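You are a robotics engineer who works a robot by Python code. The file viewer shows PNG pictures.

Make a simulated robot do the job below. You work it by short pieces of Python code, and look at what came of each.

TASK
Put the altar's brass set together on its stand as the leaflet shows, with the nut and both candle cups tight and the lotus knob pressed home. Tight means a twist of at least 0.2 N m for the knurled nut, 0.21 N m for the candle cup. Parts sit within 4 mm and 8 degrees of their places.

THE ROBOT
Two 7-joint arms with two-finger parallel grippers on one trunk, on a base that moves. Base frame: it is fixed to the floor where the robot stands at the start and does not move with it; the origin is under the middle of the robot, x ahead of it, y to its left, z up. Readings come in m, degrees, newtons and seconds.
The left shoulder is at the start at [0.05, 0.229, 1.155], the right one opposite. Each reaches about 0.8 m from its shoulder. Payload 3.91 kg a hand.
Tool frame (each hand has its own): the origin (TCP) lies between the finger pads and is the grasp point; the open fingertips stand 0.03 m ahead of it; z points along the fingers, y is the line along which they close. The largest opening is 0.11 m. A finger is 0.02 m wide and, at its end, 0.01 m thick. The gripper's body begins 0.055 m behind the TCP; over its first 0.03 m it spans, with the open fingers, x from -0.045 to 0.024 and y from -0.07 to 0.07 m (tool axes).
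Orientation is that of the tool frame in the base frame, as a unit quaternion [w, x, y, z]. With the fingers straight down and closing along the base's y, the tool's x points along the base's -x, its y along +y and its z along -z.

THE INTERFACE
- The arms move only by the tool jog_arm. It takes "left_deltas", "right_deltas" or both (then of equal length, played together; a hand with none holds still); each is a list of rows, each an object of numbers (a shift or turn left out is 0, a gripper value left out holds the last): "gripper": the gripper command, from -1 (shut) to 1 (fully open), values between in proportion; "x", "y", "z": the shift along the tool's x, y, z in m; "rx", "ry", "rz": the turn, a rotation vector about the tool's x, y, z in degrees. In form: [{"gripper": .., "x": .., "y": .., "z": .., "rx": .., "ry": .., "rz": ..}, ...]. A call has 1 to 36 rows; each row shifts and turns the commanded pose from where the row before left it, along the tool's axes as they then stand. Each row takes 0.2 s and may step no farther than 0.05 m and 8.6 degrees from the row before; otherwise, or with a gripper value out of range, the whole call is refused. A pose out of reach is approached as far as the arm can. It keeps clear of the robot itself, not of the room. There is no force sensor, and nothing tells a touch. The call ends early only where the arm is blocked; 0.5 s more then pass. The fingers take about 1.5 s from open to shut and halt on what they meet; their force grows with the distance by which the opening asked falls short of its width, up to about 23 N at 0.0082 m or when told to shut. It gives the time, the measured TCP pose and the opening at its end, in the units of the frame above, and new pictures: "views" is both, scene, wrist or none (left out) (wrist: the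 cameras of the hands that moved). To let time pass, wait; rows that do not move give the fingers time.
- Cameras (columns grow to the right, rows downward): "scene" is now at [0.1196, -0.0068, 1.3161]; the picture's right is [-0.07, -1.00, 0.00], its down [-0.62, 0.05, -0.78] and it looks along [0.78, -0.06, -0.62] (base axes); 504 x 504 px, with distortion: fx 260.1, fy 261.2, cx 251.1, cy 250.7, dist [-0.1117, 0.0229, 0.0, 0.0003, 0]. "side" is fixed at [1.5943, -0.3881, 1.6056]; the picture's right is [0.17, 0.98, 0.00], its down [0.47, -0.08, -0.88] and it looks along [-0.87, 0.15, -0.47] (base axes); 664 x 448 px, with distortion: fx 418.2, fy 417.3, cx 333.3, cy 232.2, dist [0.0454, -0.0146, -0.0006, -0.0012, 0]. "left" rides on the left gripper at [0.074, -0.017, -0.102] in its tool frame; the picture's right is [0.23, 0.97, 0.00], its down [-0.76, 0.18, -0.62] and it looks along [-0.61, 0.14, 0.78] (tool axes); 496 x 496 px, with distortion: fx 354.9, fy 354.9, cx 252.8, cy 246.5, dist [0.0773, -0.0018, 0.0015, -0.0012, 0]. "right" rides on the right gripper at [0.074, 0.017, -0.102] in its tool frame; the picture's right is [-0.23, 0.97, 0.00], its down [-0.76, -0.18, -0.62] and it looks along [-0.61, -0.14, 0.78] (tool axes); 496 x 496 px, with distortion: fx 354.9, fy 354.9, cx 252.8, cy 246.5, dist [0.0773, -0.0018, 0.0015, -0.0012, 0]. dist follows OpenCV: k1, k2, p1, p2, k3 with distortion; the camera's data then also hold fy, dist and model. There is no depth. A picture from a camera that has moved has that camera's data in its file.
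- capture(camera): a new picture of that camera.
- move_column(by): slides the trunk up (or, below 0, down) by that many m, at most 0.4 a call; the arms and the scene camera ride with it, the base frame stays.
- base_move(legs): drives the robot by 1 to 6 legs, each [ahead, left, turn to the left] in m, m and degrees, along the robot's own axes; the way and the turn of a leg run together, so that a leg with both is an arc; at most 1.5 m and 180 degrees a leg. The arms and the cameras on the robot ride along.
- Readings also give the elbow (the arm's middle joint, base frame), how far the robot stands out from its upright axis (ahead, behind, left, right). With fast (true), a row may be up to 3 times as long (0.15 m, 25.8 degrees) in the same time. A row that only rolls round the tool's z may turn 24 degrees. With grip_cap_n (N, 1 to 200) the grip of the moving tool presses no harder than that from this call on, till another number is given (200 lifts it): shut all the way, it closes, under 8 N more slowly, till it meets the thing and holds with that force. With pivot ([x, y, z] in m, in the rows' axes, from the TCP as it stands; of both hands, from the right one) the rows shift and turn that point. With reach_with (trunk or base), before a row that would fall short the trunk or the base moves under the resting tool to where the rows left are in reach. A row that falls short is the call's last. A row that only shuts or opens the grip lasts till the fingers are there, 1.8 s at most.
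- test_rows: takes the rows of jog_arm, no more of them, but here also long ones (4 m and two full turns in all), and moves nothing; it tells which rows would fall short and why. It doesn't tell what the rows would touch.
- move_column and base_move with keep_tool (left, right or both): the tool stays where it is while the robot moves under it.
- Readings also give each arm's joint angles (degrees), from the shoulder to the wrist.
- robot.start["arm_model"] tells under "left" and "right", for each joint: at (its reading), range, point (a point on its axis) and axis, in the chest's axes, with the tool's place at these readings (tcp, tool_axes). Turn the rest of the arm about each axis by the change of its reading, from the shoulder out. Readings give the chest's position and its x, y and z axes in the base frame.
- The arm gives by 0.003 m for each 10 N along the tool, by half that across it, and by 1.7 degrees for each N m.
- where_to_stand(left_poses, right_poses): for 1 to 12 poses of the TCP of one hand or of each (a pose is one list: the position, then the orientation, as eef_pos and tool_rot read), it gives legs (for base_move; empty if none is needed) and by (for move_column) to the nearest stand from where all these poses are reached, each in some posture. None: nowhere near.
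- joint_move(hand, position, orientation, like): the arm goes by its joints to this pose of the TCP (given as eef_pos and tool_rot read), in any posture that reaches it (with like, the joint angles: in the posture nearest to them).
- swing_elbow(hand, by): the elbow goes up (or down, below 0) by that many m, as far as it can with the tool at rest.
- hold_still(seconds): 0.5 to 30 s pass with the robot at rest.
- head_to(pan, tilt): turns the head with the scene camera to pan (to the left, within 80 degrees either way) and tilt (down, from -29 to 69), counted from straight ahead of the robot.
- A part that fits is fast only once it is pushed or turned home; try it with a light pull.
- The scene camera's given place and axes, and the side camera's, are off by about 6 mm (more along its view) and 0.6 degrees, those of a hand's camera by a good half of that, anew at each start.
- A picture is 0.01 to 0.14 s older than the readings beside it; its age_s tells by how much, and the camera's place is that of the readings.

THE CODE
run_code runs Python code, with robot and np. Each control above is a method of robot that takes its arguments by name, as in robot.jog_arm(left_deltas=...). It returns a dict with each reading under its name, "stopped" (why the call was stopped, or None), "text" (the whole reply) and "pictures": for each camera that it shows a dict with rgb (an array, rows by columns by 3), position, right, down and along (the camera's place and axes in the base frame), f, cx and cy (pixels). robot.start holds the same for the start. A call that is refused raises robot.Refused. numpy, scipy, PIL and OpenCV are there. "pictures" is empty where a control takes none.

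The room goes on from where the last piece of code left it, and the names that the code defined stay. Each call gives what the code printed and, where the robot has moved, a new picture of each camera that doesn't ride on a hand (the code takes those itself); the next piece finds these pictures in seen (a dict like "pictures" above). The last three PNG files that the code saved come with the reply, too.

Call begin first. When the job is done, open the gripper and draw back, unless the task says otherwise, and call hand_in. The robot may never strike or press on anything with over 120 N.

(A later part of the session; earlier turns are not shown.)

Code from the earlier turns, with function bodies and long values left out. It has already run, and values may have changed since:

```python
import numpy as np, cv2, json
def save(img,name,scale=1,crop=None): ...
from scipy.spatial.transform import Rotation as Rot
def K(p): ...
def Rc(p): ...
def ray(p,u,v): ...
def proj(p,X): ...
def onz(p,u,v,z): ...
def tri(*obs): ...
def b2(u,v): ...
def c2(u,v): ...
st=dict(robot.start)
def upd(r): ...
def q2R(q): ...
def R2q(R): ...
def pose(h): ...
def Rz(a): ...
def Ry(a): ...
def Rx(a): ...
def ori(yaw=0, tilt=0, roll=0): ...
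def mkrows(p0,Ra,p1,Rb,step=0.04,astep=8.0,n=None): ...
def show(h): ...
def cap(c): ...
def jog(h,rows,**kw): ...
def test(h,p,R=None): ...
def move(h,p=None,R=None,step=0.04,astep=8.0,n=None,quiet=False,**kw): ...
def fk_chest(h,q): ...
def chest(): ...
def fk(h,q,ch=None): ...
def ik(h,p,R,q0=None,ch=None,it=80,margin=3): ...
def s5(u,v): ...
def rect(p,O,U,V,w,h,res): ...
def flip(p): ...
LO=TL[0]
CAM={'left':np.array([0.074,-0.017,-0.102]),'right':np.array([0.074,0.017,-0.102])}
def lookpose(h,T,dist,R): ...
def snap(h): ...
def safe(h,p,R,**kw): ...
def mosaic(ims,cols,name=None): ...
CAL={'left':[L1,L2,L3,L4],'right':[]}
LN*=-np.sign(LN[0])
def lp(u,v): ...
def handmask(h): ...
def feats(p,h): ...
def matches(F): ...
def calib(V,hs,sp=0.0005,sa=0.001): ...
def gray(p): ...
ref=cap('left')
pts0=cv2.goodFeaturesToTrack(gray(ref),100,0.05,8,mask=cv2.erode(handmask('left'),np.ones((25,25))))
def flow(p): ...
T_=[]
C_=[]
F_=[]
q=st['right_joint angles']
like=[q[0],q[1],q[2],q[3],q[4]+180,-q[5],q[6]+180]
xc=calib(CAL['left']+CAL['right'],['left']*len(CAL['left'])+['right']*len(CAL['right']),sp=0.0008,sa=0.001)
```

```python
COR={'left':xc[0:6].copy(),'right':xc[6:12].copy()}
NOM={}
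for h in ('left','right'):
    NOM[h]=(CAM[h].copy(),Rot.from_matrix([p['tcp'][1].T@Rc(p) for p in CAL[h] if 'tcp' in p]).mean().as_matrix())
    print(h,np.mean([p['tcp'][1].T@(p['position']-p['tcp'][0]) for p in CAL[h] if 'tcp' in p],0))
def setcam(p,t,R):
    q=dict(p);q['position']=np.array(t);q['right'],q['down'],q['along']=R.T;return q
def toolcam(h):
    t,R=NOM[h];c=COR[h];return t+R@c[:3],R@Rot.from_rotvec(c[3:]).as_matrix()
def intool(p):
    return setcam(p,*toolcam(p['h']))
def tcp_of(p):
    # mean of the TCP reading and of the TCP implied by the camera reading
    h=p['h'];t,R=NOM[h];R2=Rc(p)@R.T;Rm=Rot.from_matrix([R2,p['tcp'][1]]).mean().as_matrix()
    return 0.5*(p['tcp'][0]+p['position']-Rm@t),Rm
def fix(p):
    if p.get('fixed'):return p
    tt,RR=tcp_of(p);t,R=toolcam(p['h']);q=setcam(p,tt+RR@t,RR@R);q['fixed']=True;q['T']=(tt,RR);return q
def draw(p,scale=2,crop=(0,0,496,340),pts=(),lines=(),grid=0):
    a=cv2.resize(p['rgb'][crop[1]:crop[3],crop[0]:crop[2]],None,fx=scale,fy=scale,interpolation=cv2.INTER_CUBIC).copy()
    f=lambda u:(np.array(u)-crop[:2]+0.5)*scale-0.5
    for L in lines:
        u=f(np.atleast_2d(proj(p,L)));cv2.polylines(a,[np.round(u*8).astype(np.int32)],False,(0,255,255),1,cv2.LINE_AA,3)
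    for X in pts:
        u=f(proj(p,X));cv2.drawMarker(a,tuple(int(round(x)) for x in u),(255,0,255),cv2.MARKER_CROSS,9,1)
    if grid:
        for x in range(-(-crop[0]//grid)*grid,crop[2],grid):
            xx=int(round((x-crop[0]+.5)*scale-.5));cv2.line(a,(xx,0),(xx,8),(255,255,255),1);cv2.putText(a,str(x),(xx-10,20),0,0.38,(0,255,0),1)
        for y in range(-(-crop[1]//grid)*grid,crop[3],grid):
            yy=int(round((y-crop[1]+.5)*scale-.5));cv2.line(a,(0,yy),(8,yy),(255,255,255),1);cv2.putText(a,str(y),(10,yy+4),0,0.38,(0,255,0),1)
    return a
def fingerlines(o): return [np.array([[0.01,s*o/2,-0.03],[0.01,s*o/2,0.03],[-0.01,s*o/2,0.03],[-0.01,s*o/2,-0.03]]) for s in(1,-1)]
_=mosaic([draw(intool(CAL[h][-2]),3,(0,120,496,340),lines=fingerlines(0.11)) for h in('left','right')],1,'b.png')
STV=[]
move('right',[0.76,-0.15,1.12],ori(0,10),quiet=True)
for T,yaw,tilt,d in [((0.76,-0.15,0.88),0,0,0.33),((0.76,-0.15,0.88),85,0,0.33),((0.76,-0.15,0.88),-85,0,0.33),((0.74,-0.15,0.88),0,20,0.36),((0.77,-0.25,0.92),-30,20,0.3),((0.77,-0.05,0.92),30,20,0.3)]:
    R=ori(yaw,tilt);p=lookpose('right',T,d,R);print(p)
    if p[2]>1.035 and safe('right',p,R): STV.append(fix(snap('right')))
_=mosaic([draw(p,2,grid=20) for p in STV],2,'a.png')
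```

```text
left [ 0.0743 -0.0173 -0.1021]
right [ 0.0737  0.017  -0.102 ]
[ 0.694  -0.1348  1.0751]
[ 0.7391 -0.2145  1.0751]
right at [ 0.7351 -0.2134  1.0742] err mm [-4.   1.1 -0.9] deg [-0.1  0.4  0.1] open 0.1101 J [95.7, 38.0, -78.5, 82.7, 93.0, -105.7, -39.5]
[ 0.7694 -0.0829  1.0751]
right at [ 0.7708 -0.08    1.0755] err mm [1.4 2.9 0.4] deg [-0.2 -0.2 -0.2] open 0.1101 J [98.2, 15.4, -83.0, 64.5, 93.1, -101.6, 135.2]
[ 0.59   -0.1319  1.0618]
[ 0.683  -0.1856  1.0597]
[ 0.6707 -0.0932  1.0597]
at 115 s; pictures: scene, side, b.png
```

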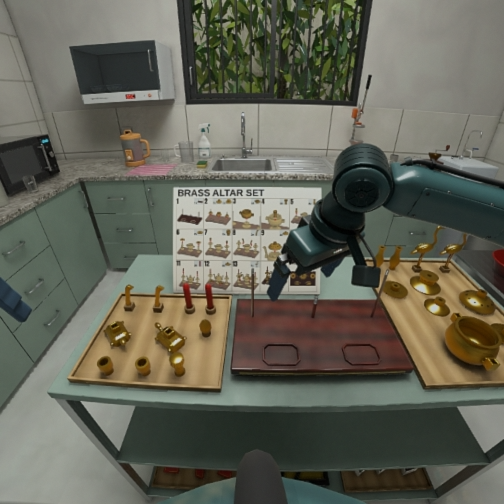

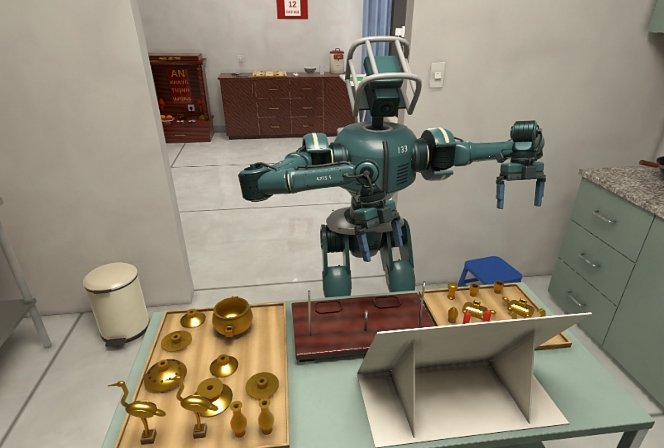

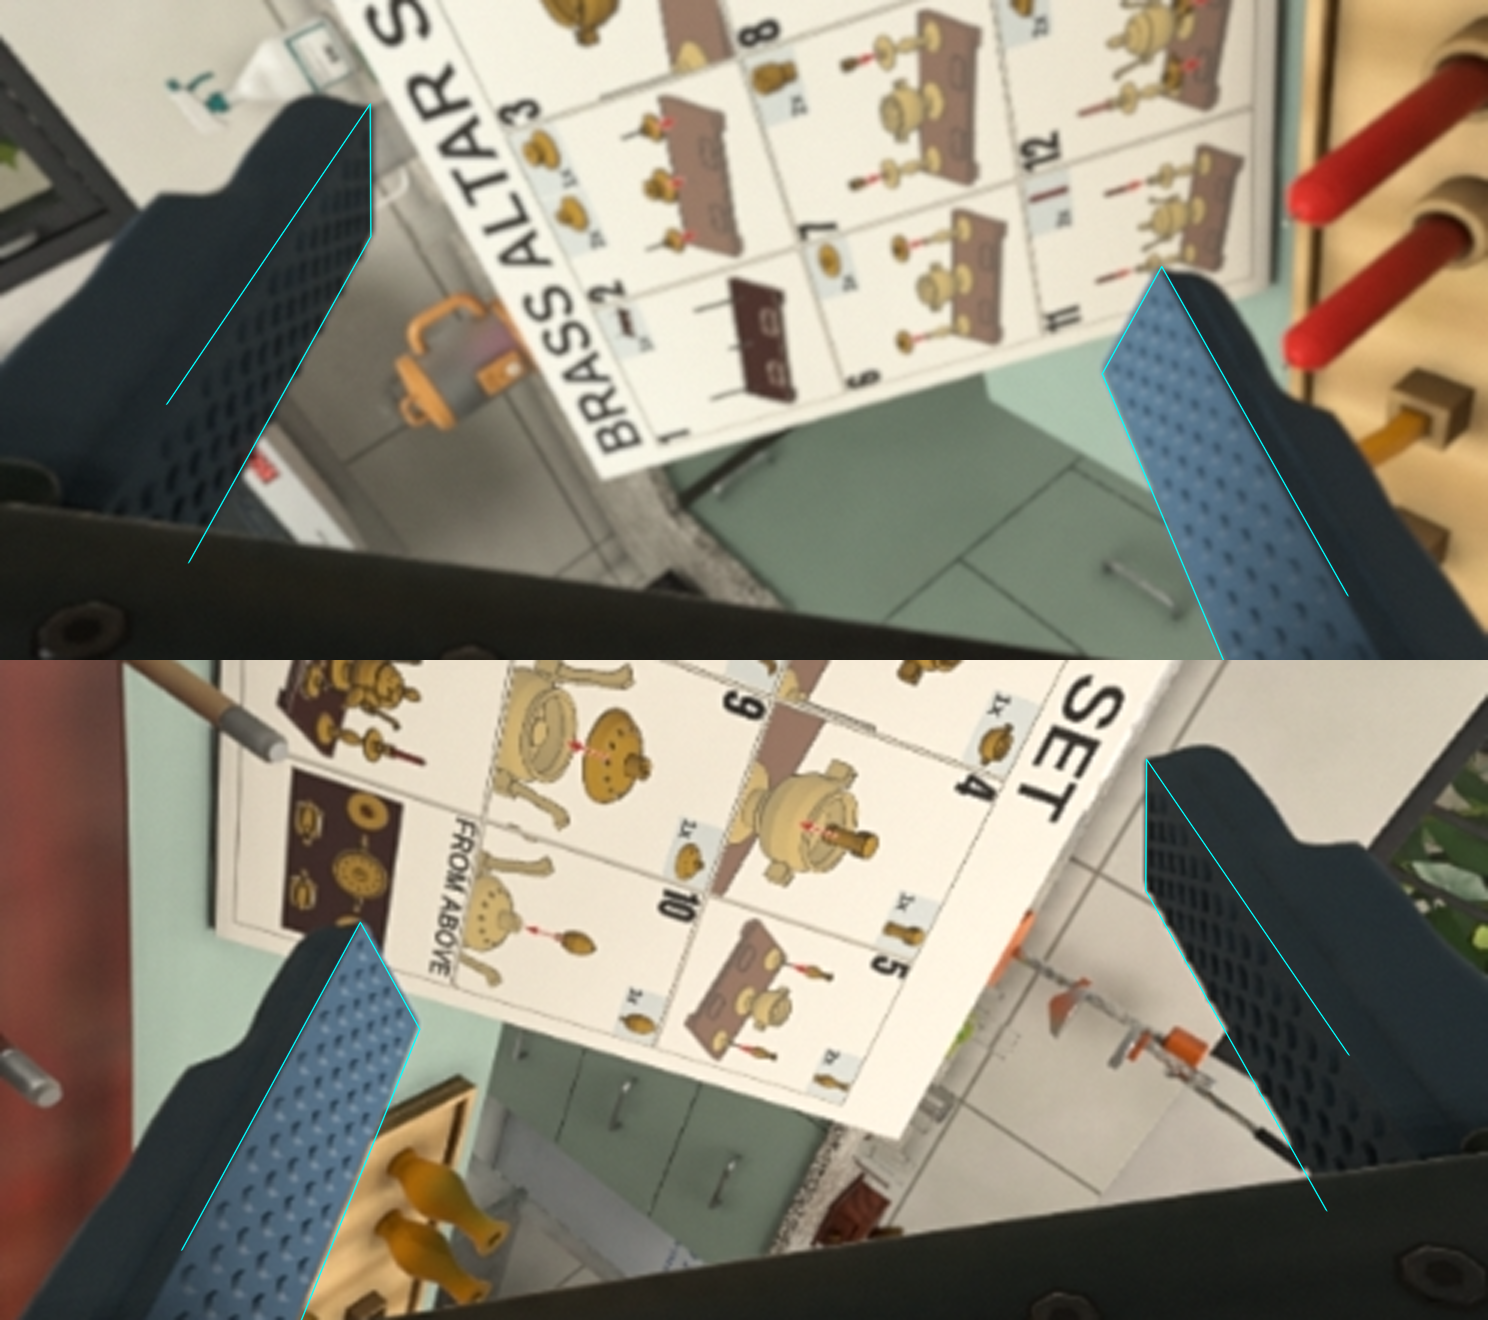

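```python
_=mosaic([draw(p,2,grid=20) for p in STV[:2]],1,'a.png')
_=mosaic([draw(p,2,grid=20) for p in STV[2:4]],1,'b.png')
_=mosaic([draw(p,2,grid=20) for p in STV[4:]],1,'c.png')
```

```text
at 115 s; pictures: a.png, b.png, c.png
```

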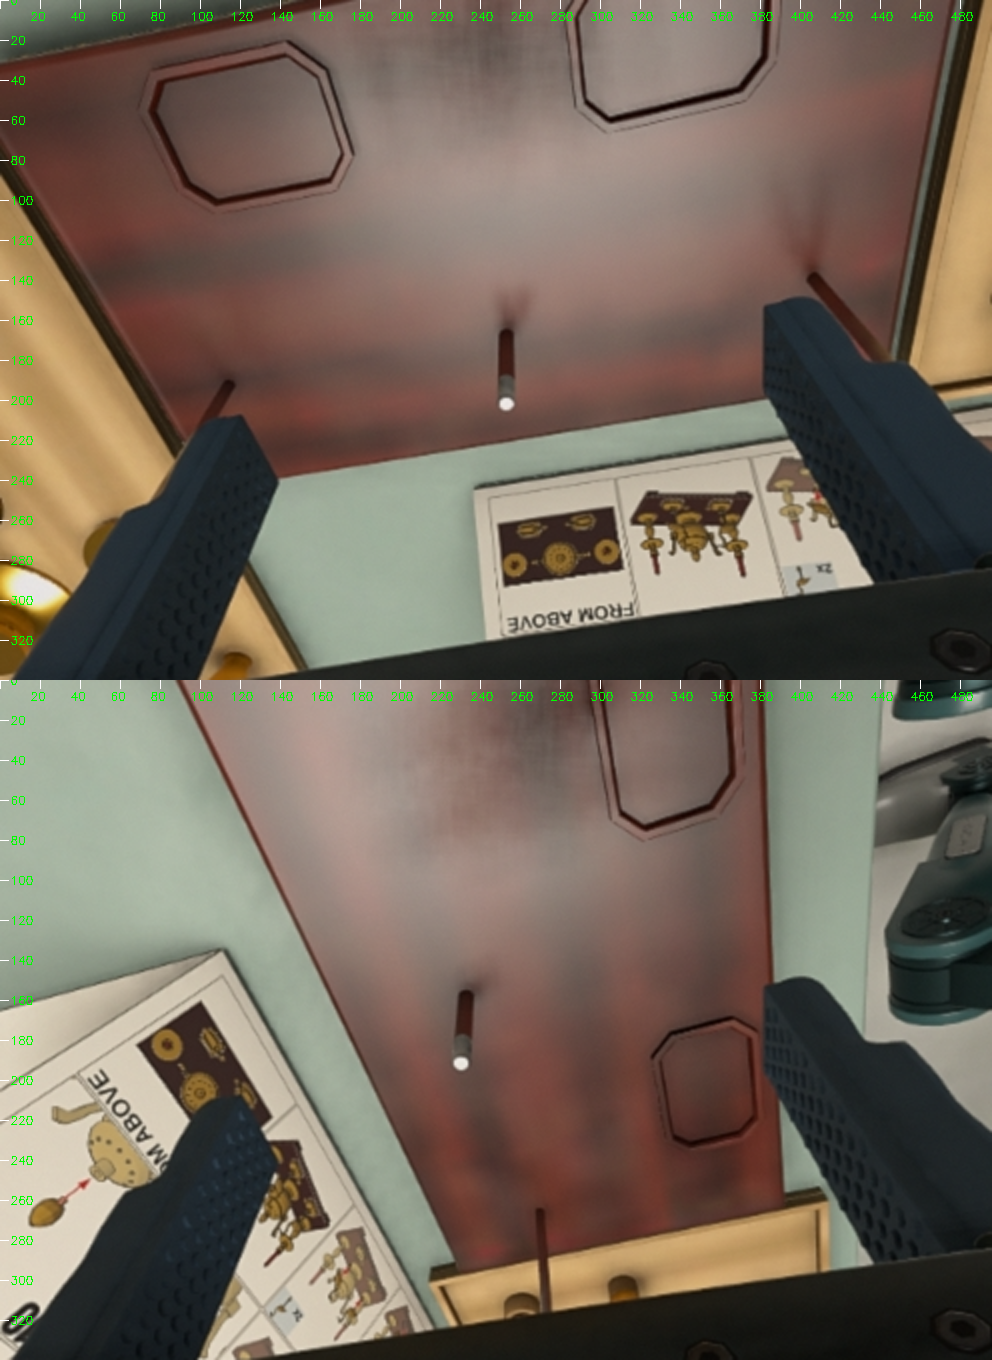

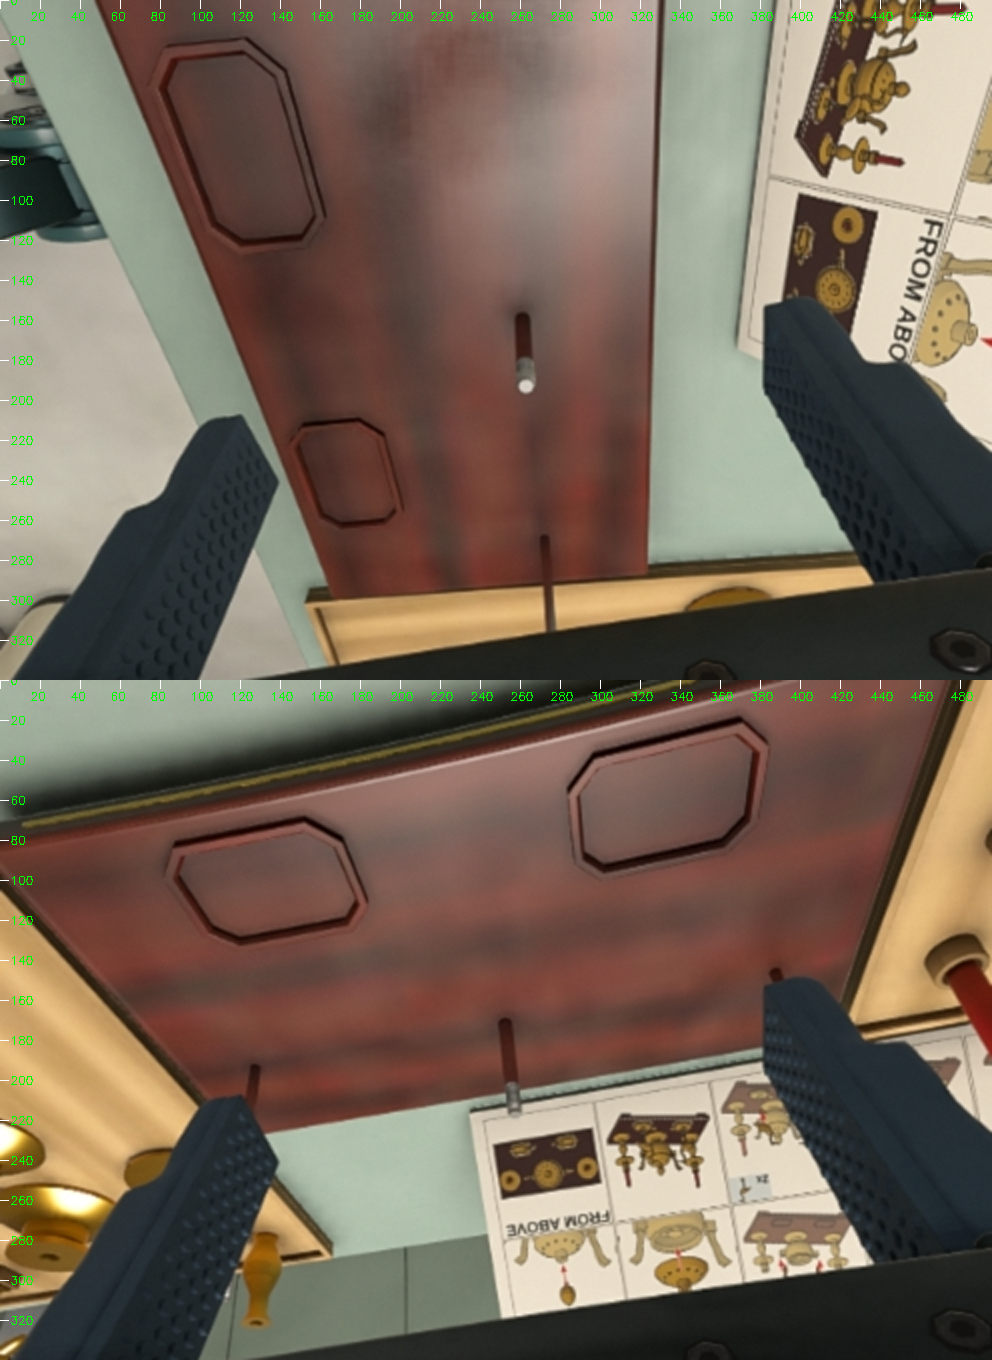

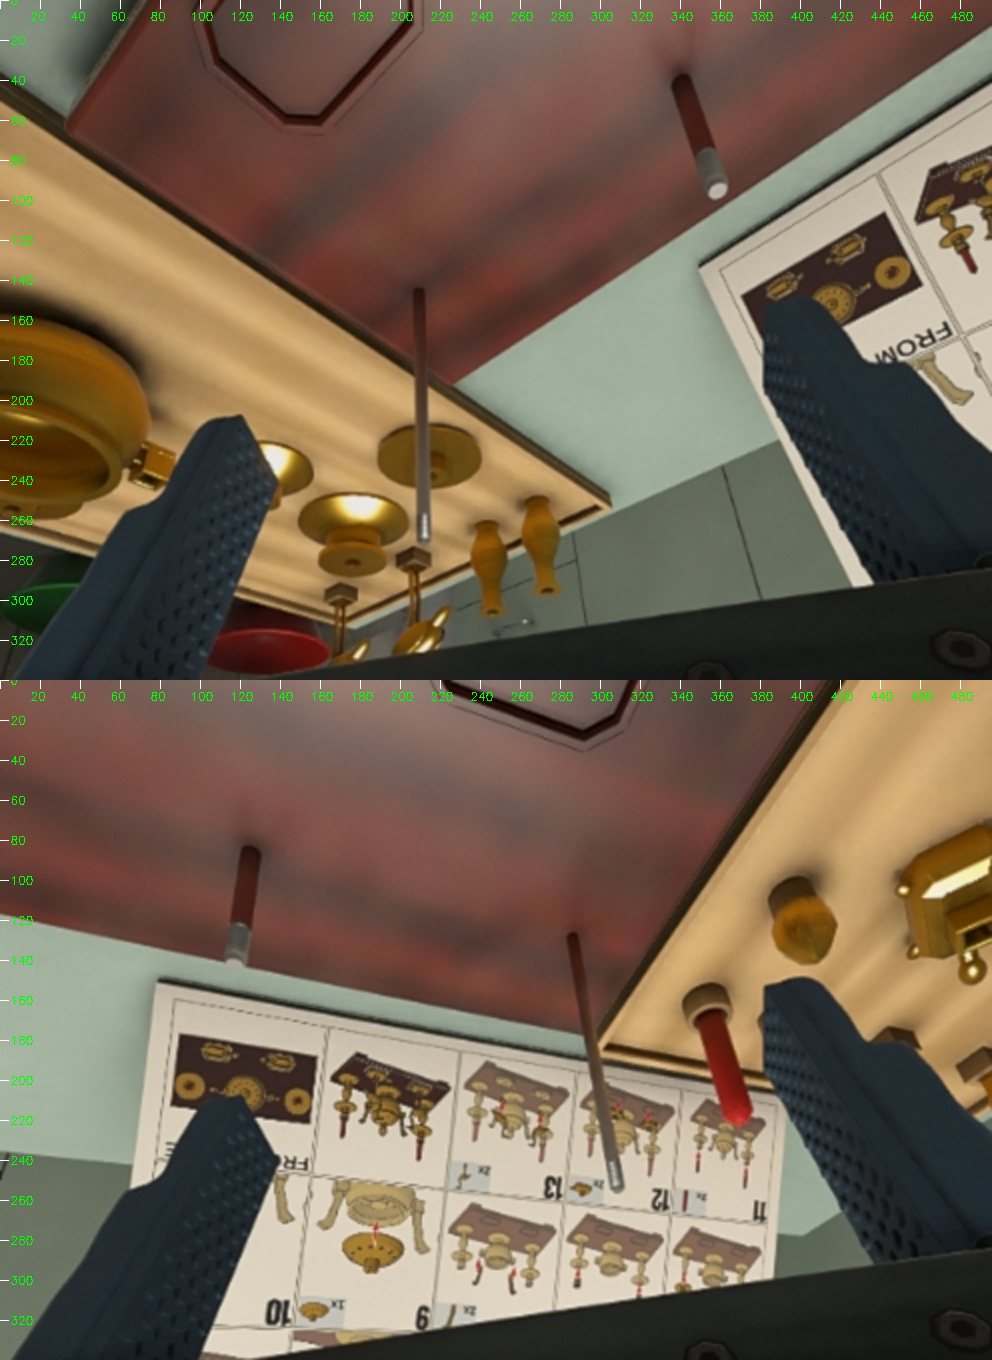

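```python
def o2(p,u,v,s=2,c=(0,0)): return (p,(u+.5)/s-.5+c[0],(v+.5)/s-.5+c[1])
V=STV
print('ctip',tri(o2(V[0],506.5,404),o2(V[1],461,383),o2(V[2],526,386),o2(V[3],514.5,431),o2(V[4],717,190),o2(V[5],234.5,283)))
print('cbase',tri(o2(V[0],506.5,335),o2(V[1],467,316),o2(V[2],522,319),o2(V[3],505,343),o2(V[4],680,82),o2(V[5],251,173)))
print('lbase',tri(o2(V[0],813,277),o2(V[1],540,531),o2(V[3],775,292),o2(V[5],572,258)))
print('ltip',tri(o2(V[5],618,508),o2(fix(CAL['right'][-2]),277,91,3,(0,120))))
print('rbase',tri(o2(V[0],230,385),o2(V[2],545,538),o2(V[3],255,388),o2(V[4],419,293)))
print('rtip',[onz(*o2(V[4],424.5,540),z) for z in(0.99,1.0)])
def top(p,x0,x1,y0,y1,z,res=0.0004,grid=0.01):
    # view from above: picture up = +x, left = +y
    a=rect(p,np.array([x1,y1,z]),np.array([0,-1.,0]),np.array([-1.,0,0]),y1-y0,x1-x0,res).copy()
    if grid:
        for x in np.arange(np.ceil(x0/grid),np.floor(x1/grid)+1)*grid:
            v=int(round((x1-x)/res));cv2.line(a,(0,v),(6,v),(255,255,255),1);cv2.putText(a,'%d'%round(x*1000),(8,v+4),0,0.35,(0,255,0),1)
        for k,y in enumerate(np.arange(np.ceil(y0/grid),np.floor(y1/grid)+1)*grid):
            u=int(round((y1-y)/res));cv2.line(a,(u,0),(u,6),(255,255,255),1)
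            if grid/res>35 or k%2==0: cv2.putText(a,'%d'%round(y*1000),(u-14,18),0,0.35,(0,255,0),1)
    return a
RTV=[]
for T,yaw,tilt,d in [((0.75,-0.5,0.86),-10,5,0.34),((0.75,-0.54,0.86),-70,0,0.34),((0.9,-0.5,0.87),-20,20,0.36),((0.95,-0.55,0.9),-30,35,0.36),((0.8,-0.53,0.86),50,5,0.36)]:
    R=ori(yaw,tilt);p=lookpose('right',T,d,R);print(p)
    if p[2]>1.035 and safe('right',p,R): RTV.append(fix(snap('right')))
_=mosaic([draw(p,2,grid=20) for p in RTV[:2]],1,'a.png')
_=mosaic([draw(p,2,grid=20) for p in RTV[2:4]],1,'b.png')
if len(RTV)>4:_=mosaic([draw(p,2,grid=20) for p in RTV[4:]],1,'c.png')
```

```text
ctip (array([ 0.7713, -0.1533,  0.9155]), [0.0009, 0.0007, 0.0002, 0.0015, 0.0015, 0.0011])
cbase (array([ 0.7709, -0.1532,  0.8529]), [0.0004, 0.0013, 0.0005, 0.0005, 0.0014, 0.0012])
lbase (array([ 0.7755, -0.0084,  0.8537]), [0.0001, 0.0012, 0.0003, 0.0011])
ltip (array([ 0.7781, -0.007 ,  0.9932]), [0.0012, 0.0012])
rbase (array([ 0.7669, -0.2985,  0.8533]), [0.0008, 0.0004, 0.0007, 0.0017])
rtip [array([ 0.7708, -0.3041,  0.99  ]), array([ 0.7582, -0.2903,  1.    ])]
[ 0.6663 -0.4689  1.0572]
right at [ 0.6612 -0.4712  1.0554] err mm [-5.1 -2.3 -1.8] deg [ 0.4  0.2 -0.3] open 0.1101 J [94.7, 75.3, -79.5, 90.1, 89.5, -100.6, 25.1]
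[ 0.7411 -0.4684  1.0641]
right at [ 0.743  -0.4666  1.0625] err mm [ 1.9  1.8 -1.6] deg [-0.   0.2  0. ] open 0.1101 J [96.8, 56.3, -81.4, 62.4, 86.6, -104.5, 75.7]
[ 0.7653 -0.4317  1.0518]
[ 0.7929 -0.4384  1.0368]
[ 0.7233 -0.5933  1.0744]
at 125 s; pictures: scene, side, a.png, b.png, c.png
```

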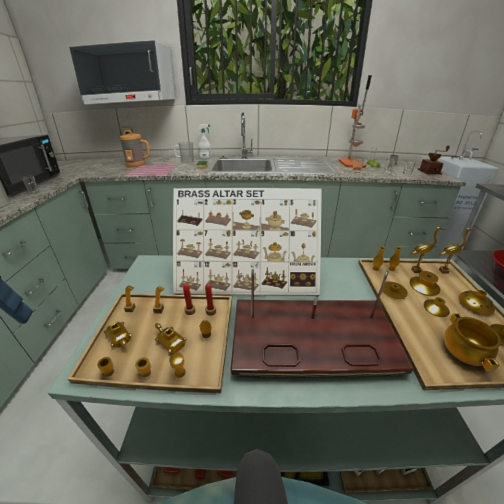

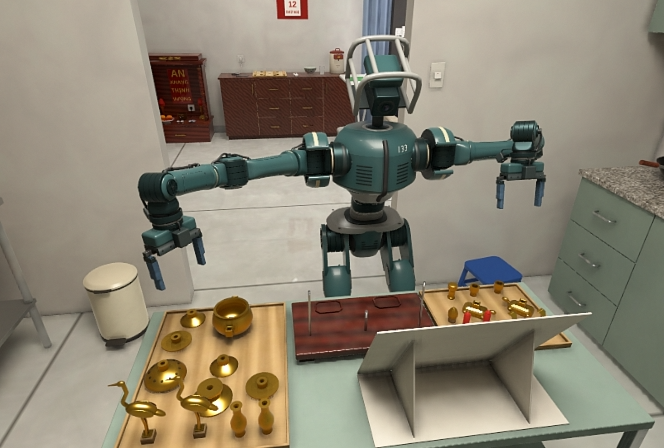

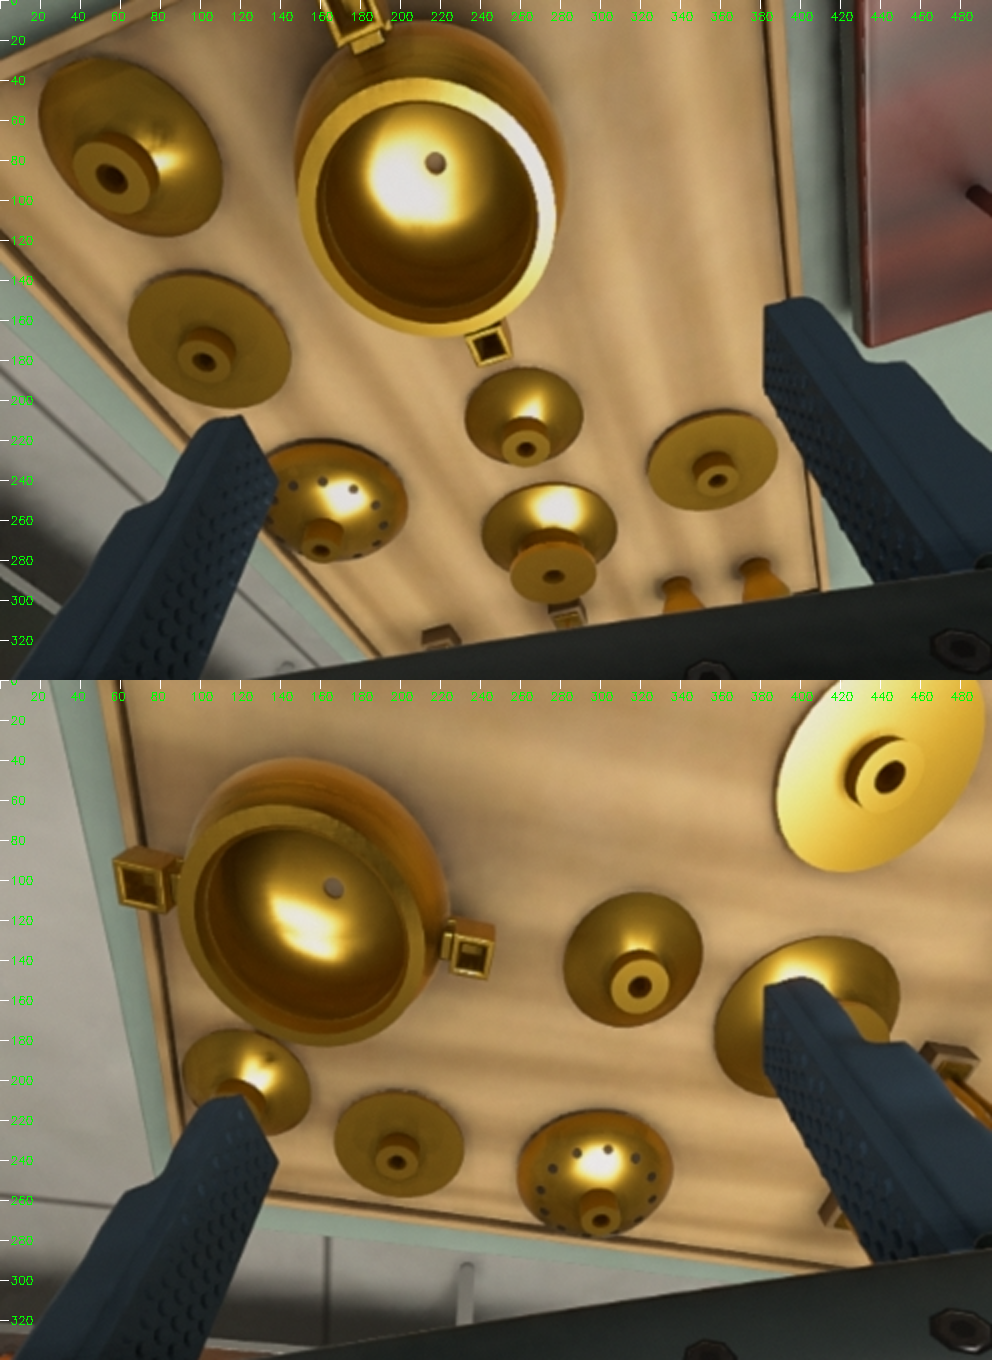

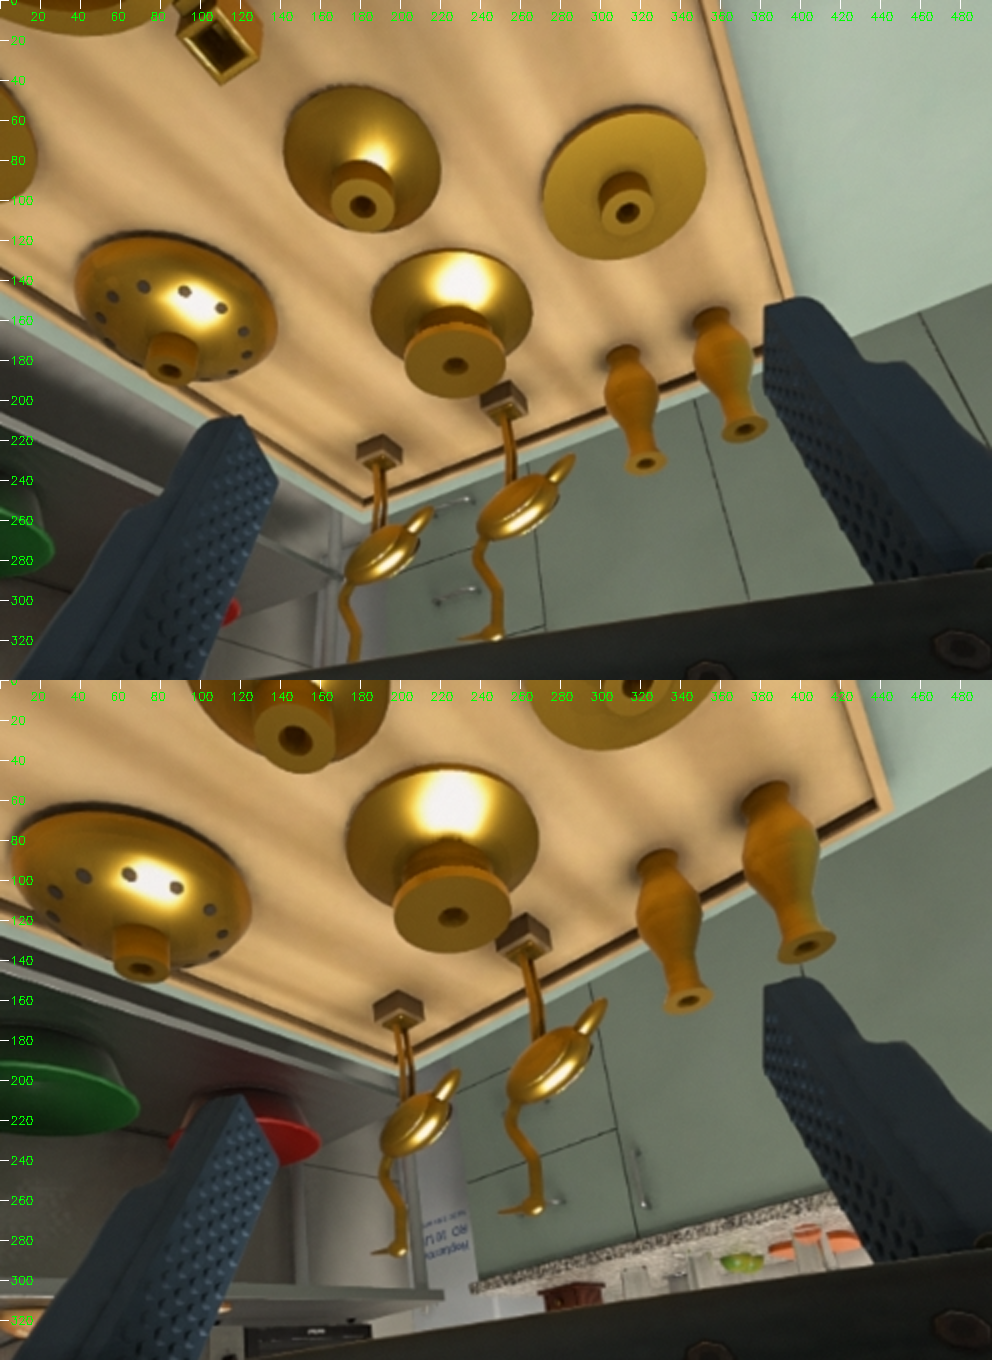

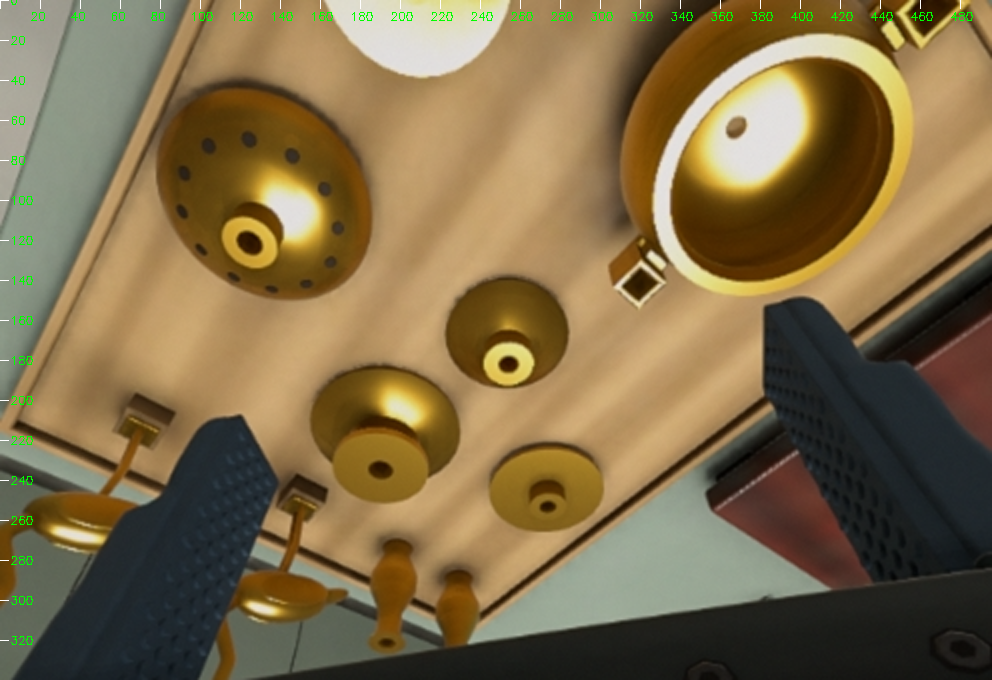

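```python
V=RTV;OB={}
def T3(name,V,d,s=2):
    X,e=tri(*[o2(V[i],*uv,s) for i,uv in d.items()]);OB[name]=X;print(name,X,e);return X
T3('footB',V,{0:(526,449),1:(640,307),2:(363,206),3:(295,60),4:(509,364)})
T3('panA',V,{0:(204,361),1:(397,481)})
T3('panB',V,{0:(718,480),1:(889,96),2:(628,212),4:(548,506)})
T3('cfoot',V,{0:(553,576),2:(456,365),3:(453,236),4:(380,469)})
T3('lid',V,{0:(320,549),1:(601,540),2:(170,370),3:(141,288),4:(250,242)})
T3('stemA',V,{2:(646,463),3:(688,320),4:(387,642)})
T3('stemB',V,{2:(745,429),3:(807,266)})
T3('bowlhole',V,{0:(435,162),1:(333,208),4:(736,127)})
T3('sockfar',V,{0:(489,346),1:(473,279),4:(639,287),2:(218,47)})
OB['socknear']=onz(*o2(V[1],139,206),OB['sockfar'][2]);print(OB['socknear'])
OB['footA']=onz(*o2(V[0],112,177),OB['footB'][2]);print(OB['footA'])
T3('cranehead1',V,{2:(497,634),3:(535,528)})
T3('craneblock1',V,{2:(505,405),3:(524,258),4:(299,504)})
T3('craneblock2',V,{2:(379,459),3:(398,335),4:(141,427)})
def side(p,C,w,z0,z1,res=0.0002,dirv=None):
    # view rectified on the upright plane through C that faces the camera
    d=np.array(C[:2])-p['position'][:2] if dirv is None else np.array(dirv[:2]);d=d/np.linalg.norm(d);U=np.array([d[1],-d[0],0])
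    a=rect(p,np.array([C[0],C[1],z1])-U*w/2,U,np.array([0,0,-1.]),w,z1-z0,res).copy()
    for z in np.arange(np.ceil(z0*100),np.floor(z1*100)+1)/100:
        v=int(round((z1-z)/res));cv2.line(a,(0,v),(6,v),(255,255,255),1);cv2.putText(a,'%d'%round(z*1000),(8,v+4),0,0.35,(0,255,0),1)
    for x in np.arange(-int(w*50),int(w*50)+1)/100:
        u=int(round((x+w/2)/res));cv2.line(a,(u,0),(u,6),(255,255,255),1);cv2.putText(a,'%d'%round(x*1000),(u-8,18),0,0.35,(0,255,0),1)
    return a
def topc(p,C,r=0.05,res=0.0002,z=None): return top(p,C[0]-r,C[0]+r+1e-9,C[1]-r,C[1]+r+1e-9,C[2] if z is None else z,res)
_=mosaic([topc(V[i],OB[n],0.05,0.00025) for n,i in [('footB',1),('panB',1),('cfoot',4),('lid',4),('stemA',2),('sockfar',1)]],3,'a.png')
_=mosaic([side(V[i],OB[n],0.1,0.80,0.93,0.00025) for n,i in [('footB',2),('panB',2),('cfoot',3),('lid',3),('stemA',3),('stemB',3)]],3,'b.png')
_=mosaic([topc(V[i],OB['bowlhole'],0.09,0.00025,z=OB['sockfar'][2]+0.01) for i in(0,1)],2,'c.png')
```

```text
footB [ 0.8129 -0.5162  0.8569] [0.001, 0.0001, 0.0014, 0.0018, 0.002]
panA [ 0.7046 -0.6427  0.8434] [0.0007, 0.0007]
panB [ 0.8889 -0.4263  0.8459] [0.0003, 0.0003, 0.0016, 0.0016]
cfoot [ 0.9072 -0.5366  0.8659] [0.0011, 0.0015, 0.0017, 0.0019]
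lid [ 0.8214 -0.6473  0.8718] [0.0015, 0.0004, 0.0016, 0.0018, 0.0016]
stemA [ 0.9982 -0.4734  0.9065] [0.0011, 0.0015, 0.0021]
stemB [ 0.9905 -0.417   0.9139] [0.0001, 0.0001]
bowlhole [ 0.6701 -0.4988  0.832 ] [0.0005, 0.0008, 0.0008]
sockfar [ 0.7352 -0.5033  0.8779] [0.0012, 0.0008, 0.001, 0.0013]
[ 0.6074 -0.493   0.8779]
[ 0.6203 -0.6108  0.8569]
cranehead1 [ 0.9665 -0.5579  0.9929] [0.0003, 0.0003]
craneblock1 [ 0.9876 -0.5524  0.8341] [0.0005, 0.0008, 0.0004]
craneblock2 [ 0.9801 -0.6517  0.8377] [0.001, 0.0005, 0.001]
at 125 s; pictures: a.png, b.png, c.png
```

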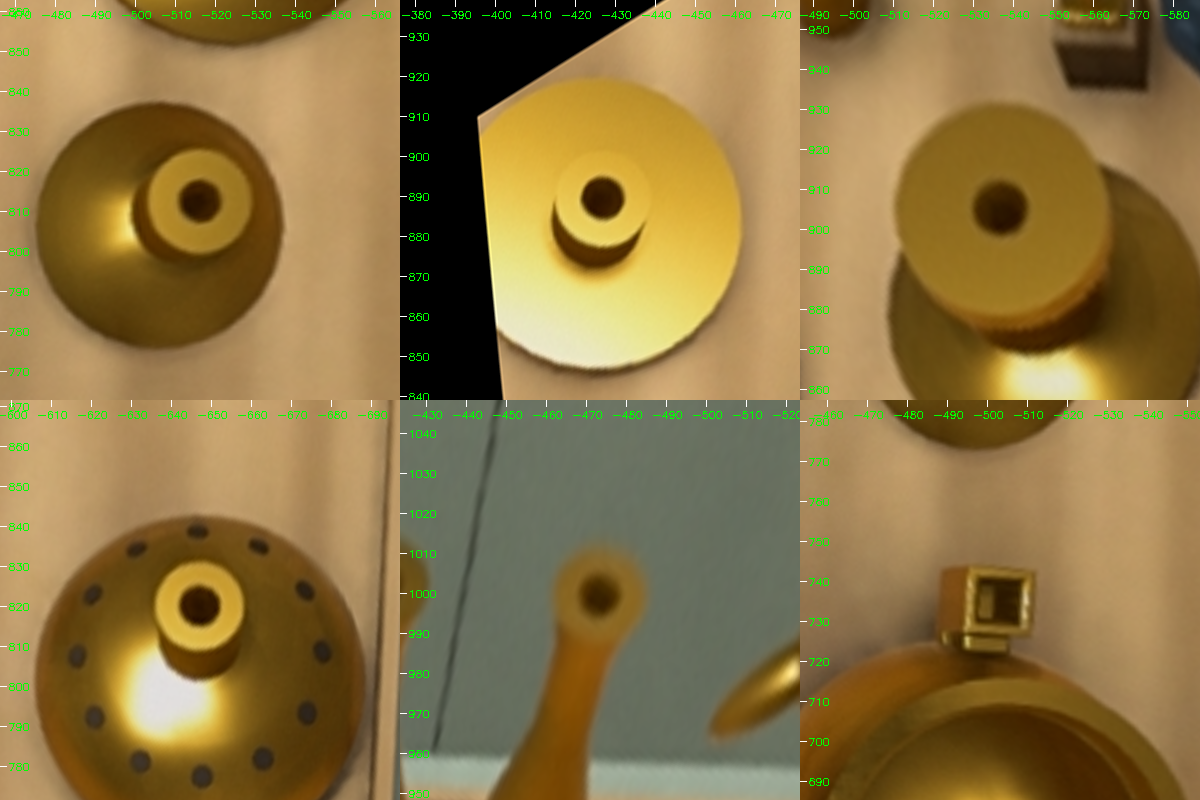

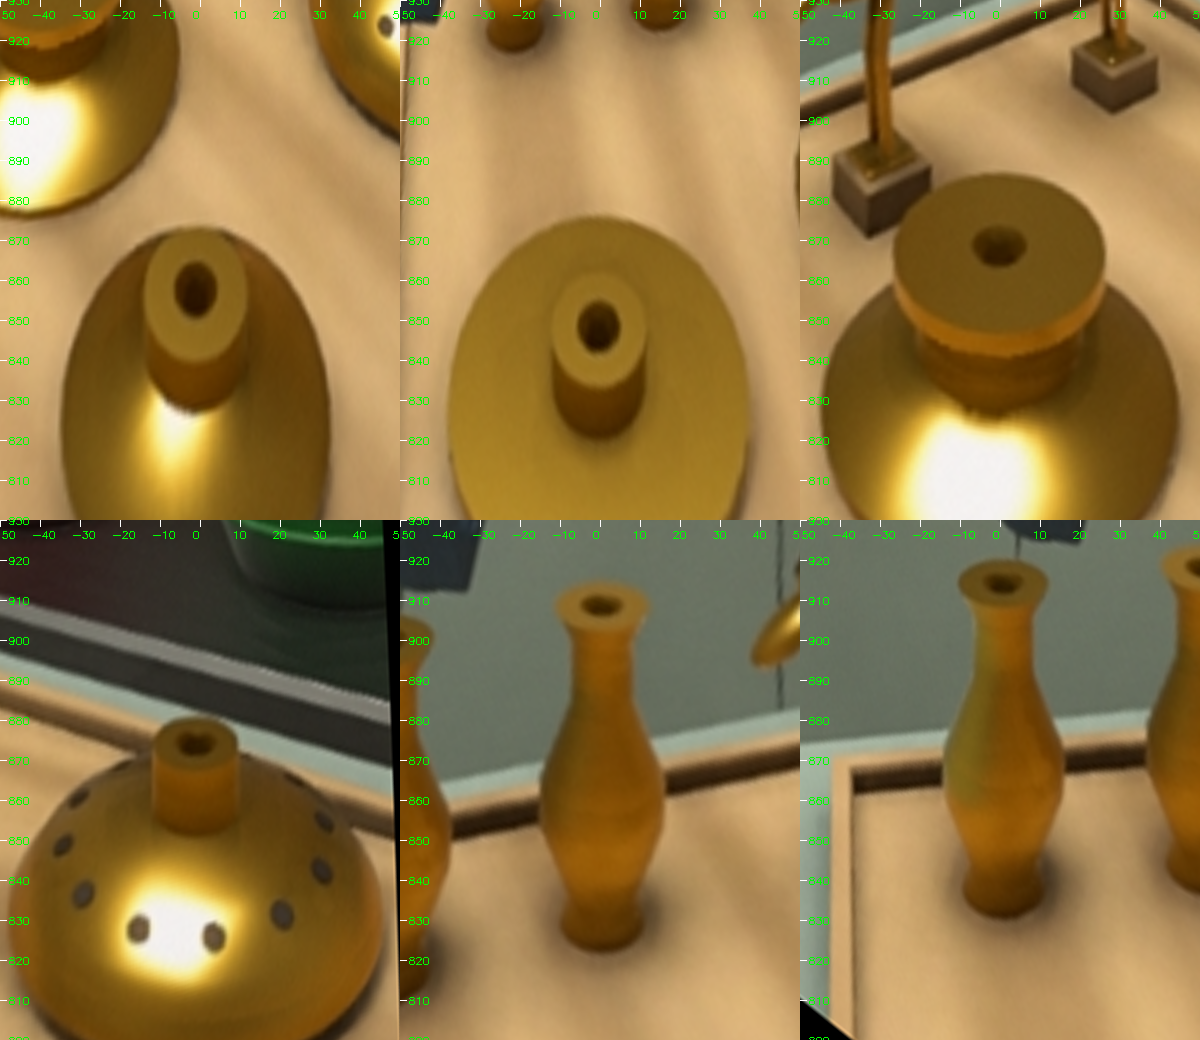

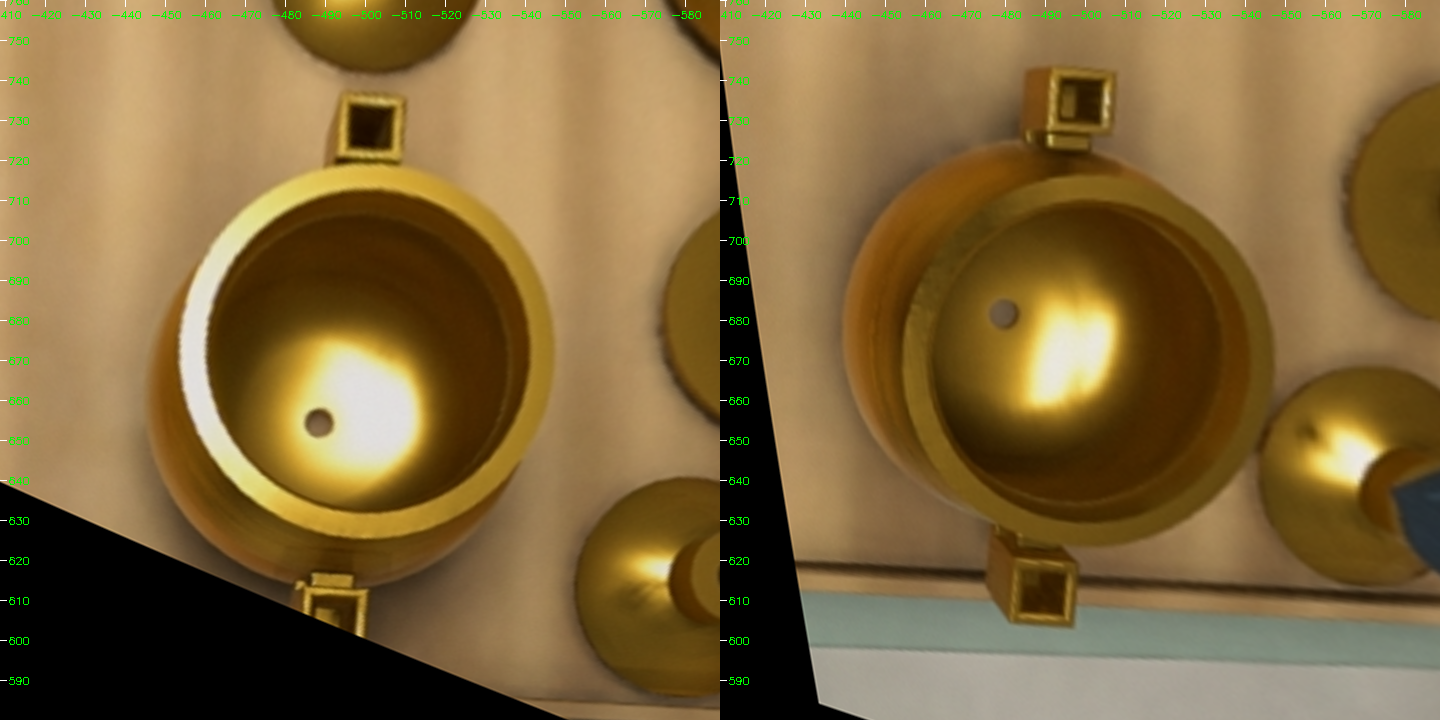

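```python
ROD={'L':np.array([0.7757,-0.0083,0.993]),'C':np.array([0.7711,-0.1532,0.9155]),'R':np.array([0.7667,-0.2983,0.993])};ZS=0.8532;ZT=0.829
move('right',[0.66,-0.42,1.08],ori(-20,10),quiet=True)
r=upd(robot.base_move(legs=[[0,-0.153,0]]));print(st['robot x, y, heading'],st['stands out'])
upd(robot.head_to(pan=-10,tilt=42))
V=[]
for yaw in(-50,40):
    R=ori(yaw,0);p=lookpose('right',OB['footA'],0.24,R);print(p)
    if safe('right',p,R): V.append(fix(snap('right')))
_=mosaic([topc(p,OB['footA'],0.05,0.0002) for p in V],2,'a.png')
```

```text
[0.2129, -0.1515, -0.3] [0.481, 0.295, 0.601, 0.583]
[ 0.6073 -0.5853  0.9709]
[ 0.5949 -0.6237  0.9709]
right at [ 0.5954 -0.6259  0.9743] err mm [ 0.5 -2.2  3.4] deg [0.2 0.1 0.1] open 0.1101 J [85.8, 86.8, -84.4, 102.5, 90.4, -91.6, -24.5]
at 135 s; pictures: scene, side, a.png
```

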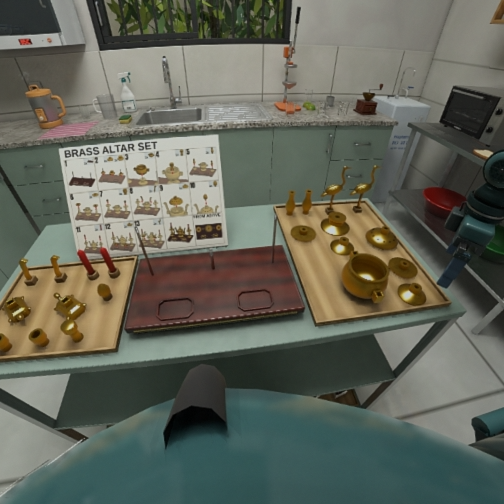

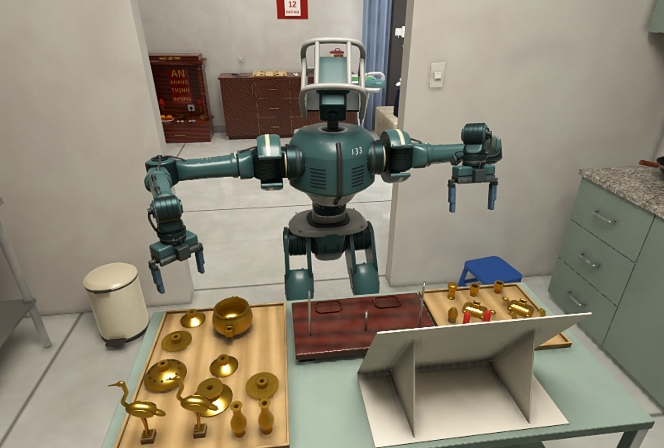

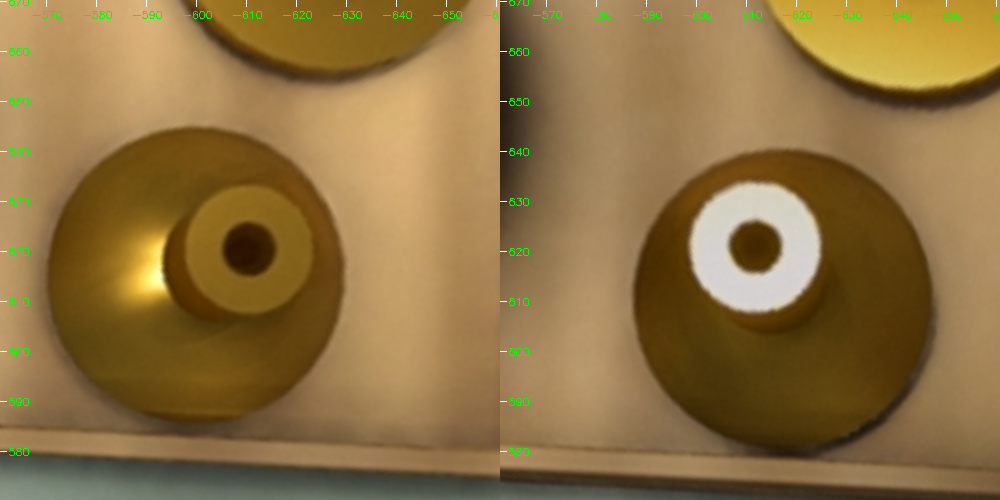

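```python
def gval(o): return float(np.clip(o/0.055-1,-1,1))
def grip(h,o,**kw):
    r=jog(h,[{'gripper':gval(o)}],**kw);print(h,'opening',st[h+'_opening']);return r
def rel(h,d,n=None,step=0.02,**kw):
    p,R=pose(h);return jog(h,mkrows(p,R,p+np.array(d),R,step=step,n=n),**kw)
def goto(h,X,R,G=(0,0,0),**kw):
    return safe(h,np.array(X)-R@np.array(G),R,**kw)
def where(h,G=(0,0,0)):
    p,R=pose(h);return p+R@np.array(G)
def circ(C,r,n=48):
    a=np.linspace(0,2*np.pi,n+1);return np.array(C)+r*np.c_[np.cos(a),np.sin(a),0*a]
def flipdraw(p,scale=2,crop=(0,0,496,340),**kw): return np.ascontiguousarray(draw(p,scale,crop,**kw)[::-1,::-1])
OB['footA']=np.array([0.6207,-0.6112,0.857])
GC=np.array([0.01,0,0.03])
R=ori(-25,40);fw=Rz(-25)@[1,0,0]
grip('right',0.05)
X=OB['footA']*[1,1,0]+[0,0,0.8485]-0.001*fw
goto('right',X+[0,0,0.08],R,GC);goto('right',X+[0,0,0.025],R,GC)
p=fix(snap('right'));print(where('right',GC),X)
save(flipdraw(p,3,(100,0,420,320),lines=[circ(OB['footA'],0.013),circ(OB['footA']-[0,0,.01],0.013),circ(OB['footA']-[0,0,.026],0.033)]),'a.png')
```

```text
right opening 0.0498
[ 0.6192 -0.6121  0.8719] [ 0.6198 -0.6108  0.8485]
at 139 s; pictures: scene, side, a.png
```

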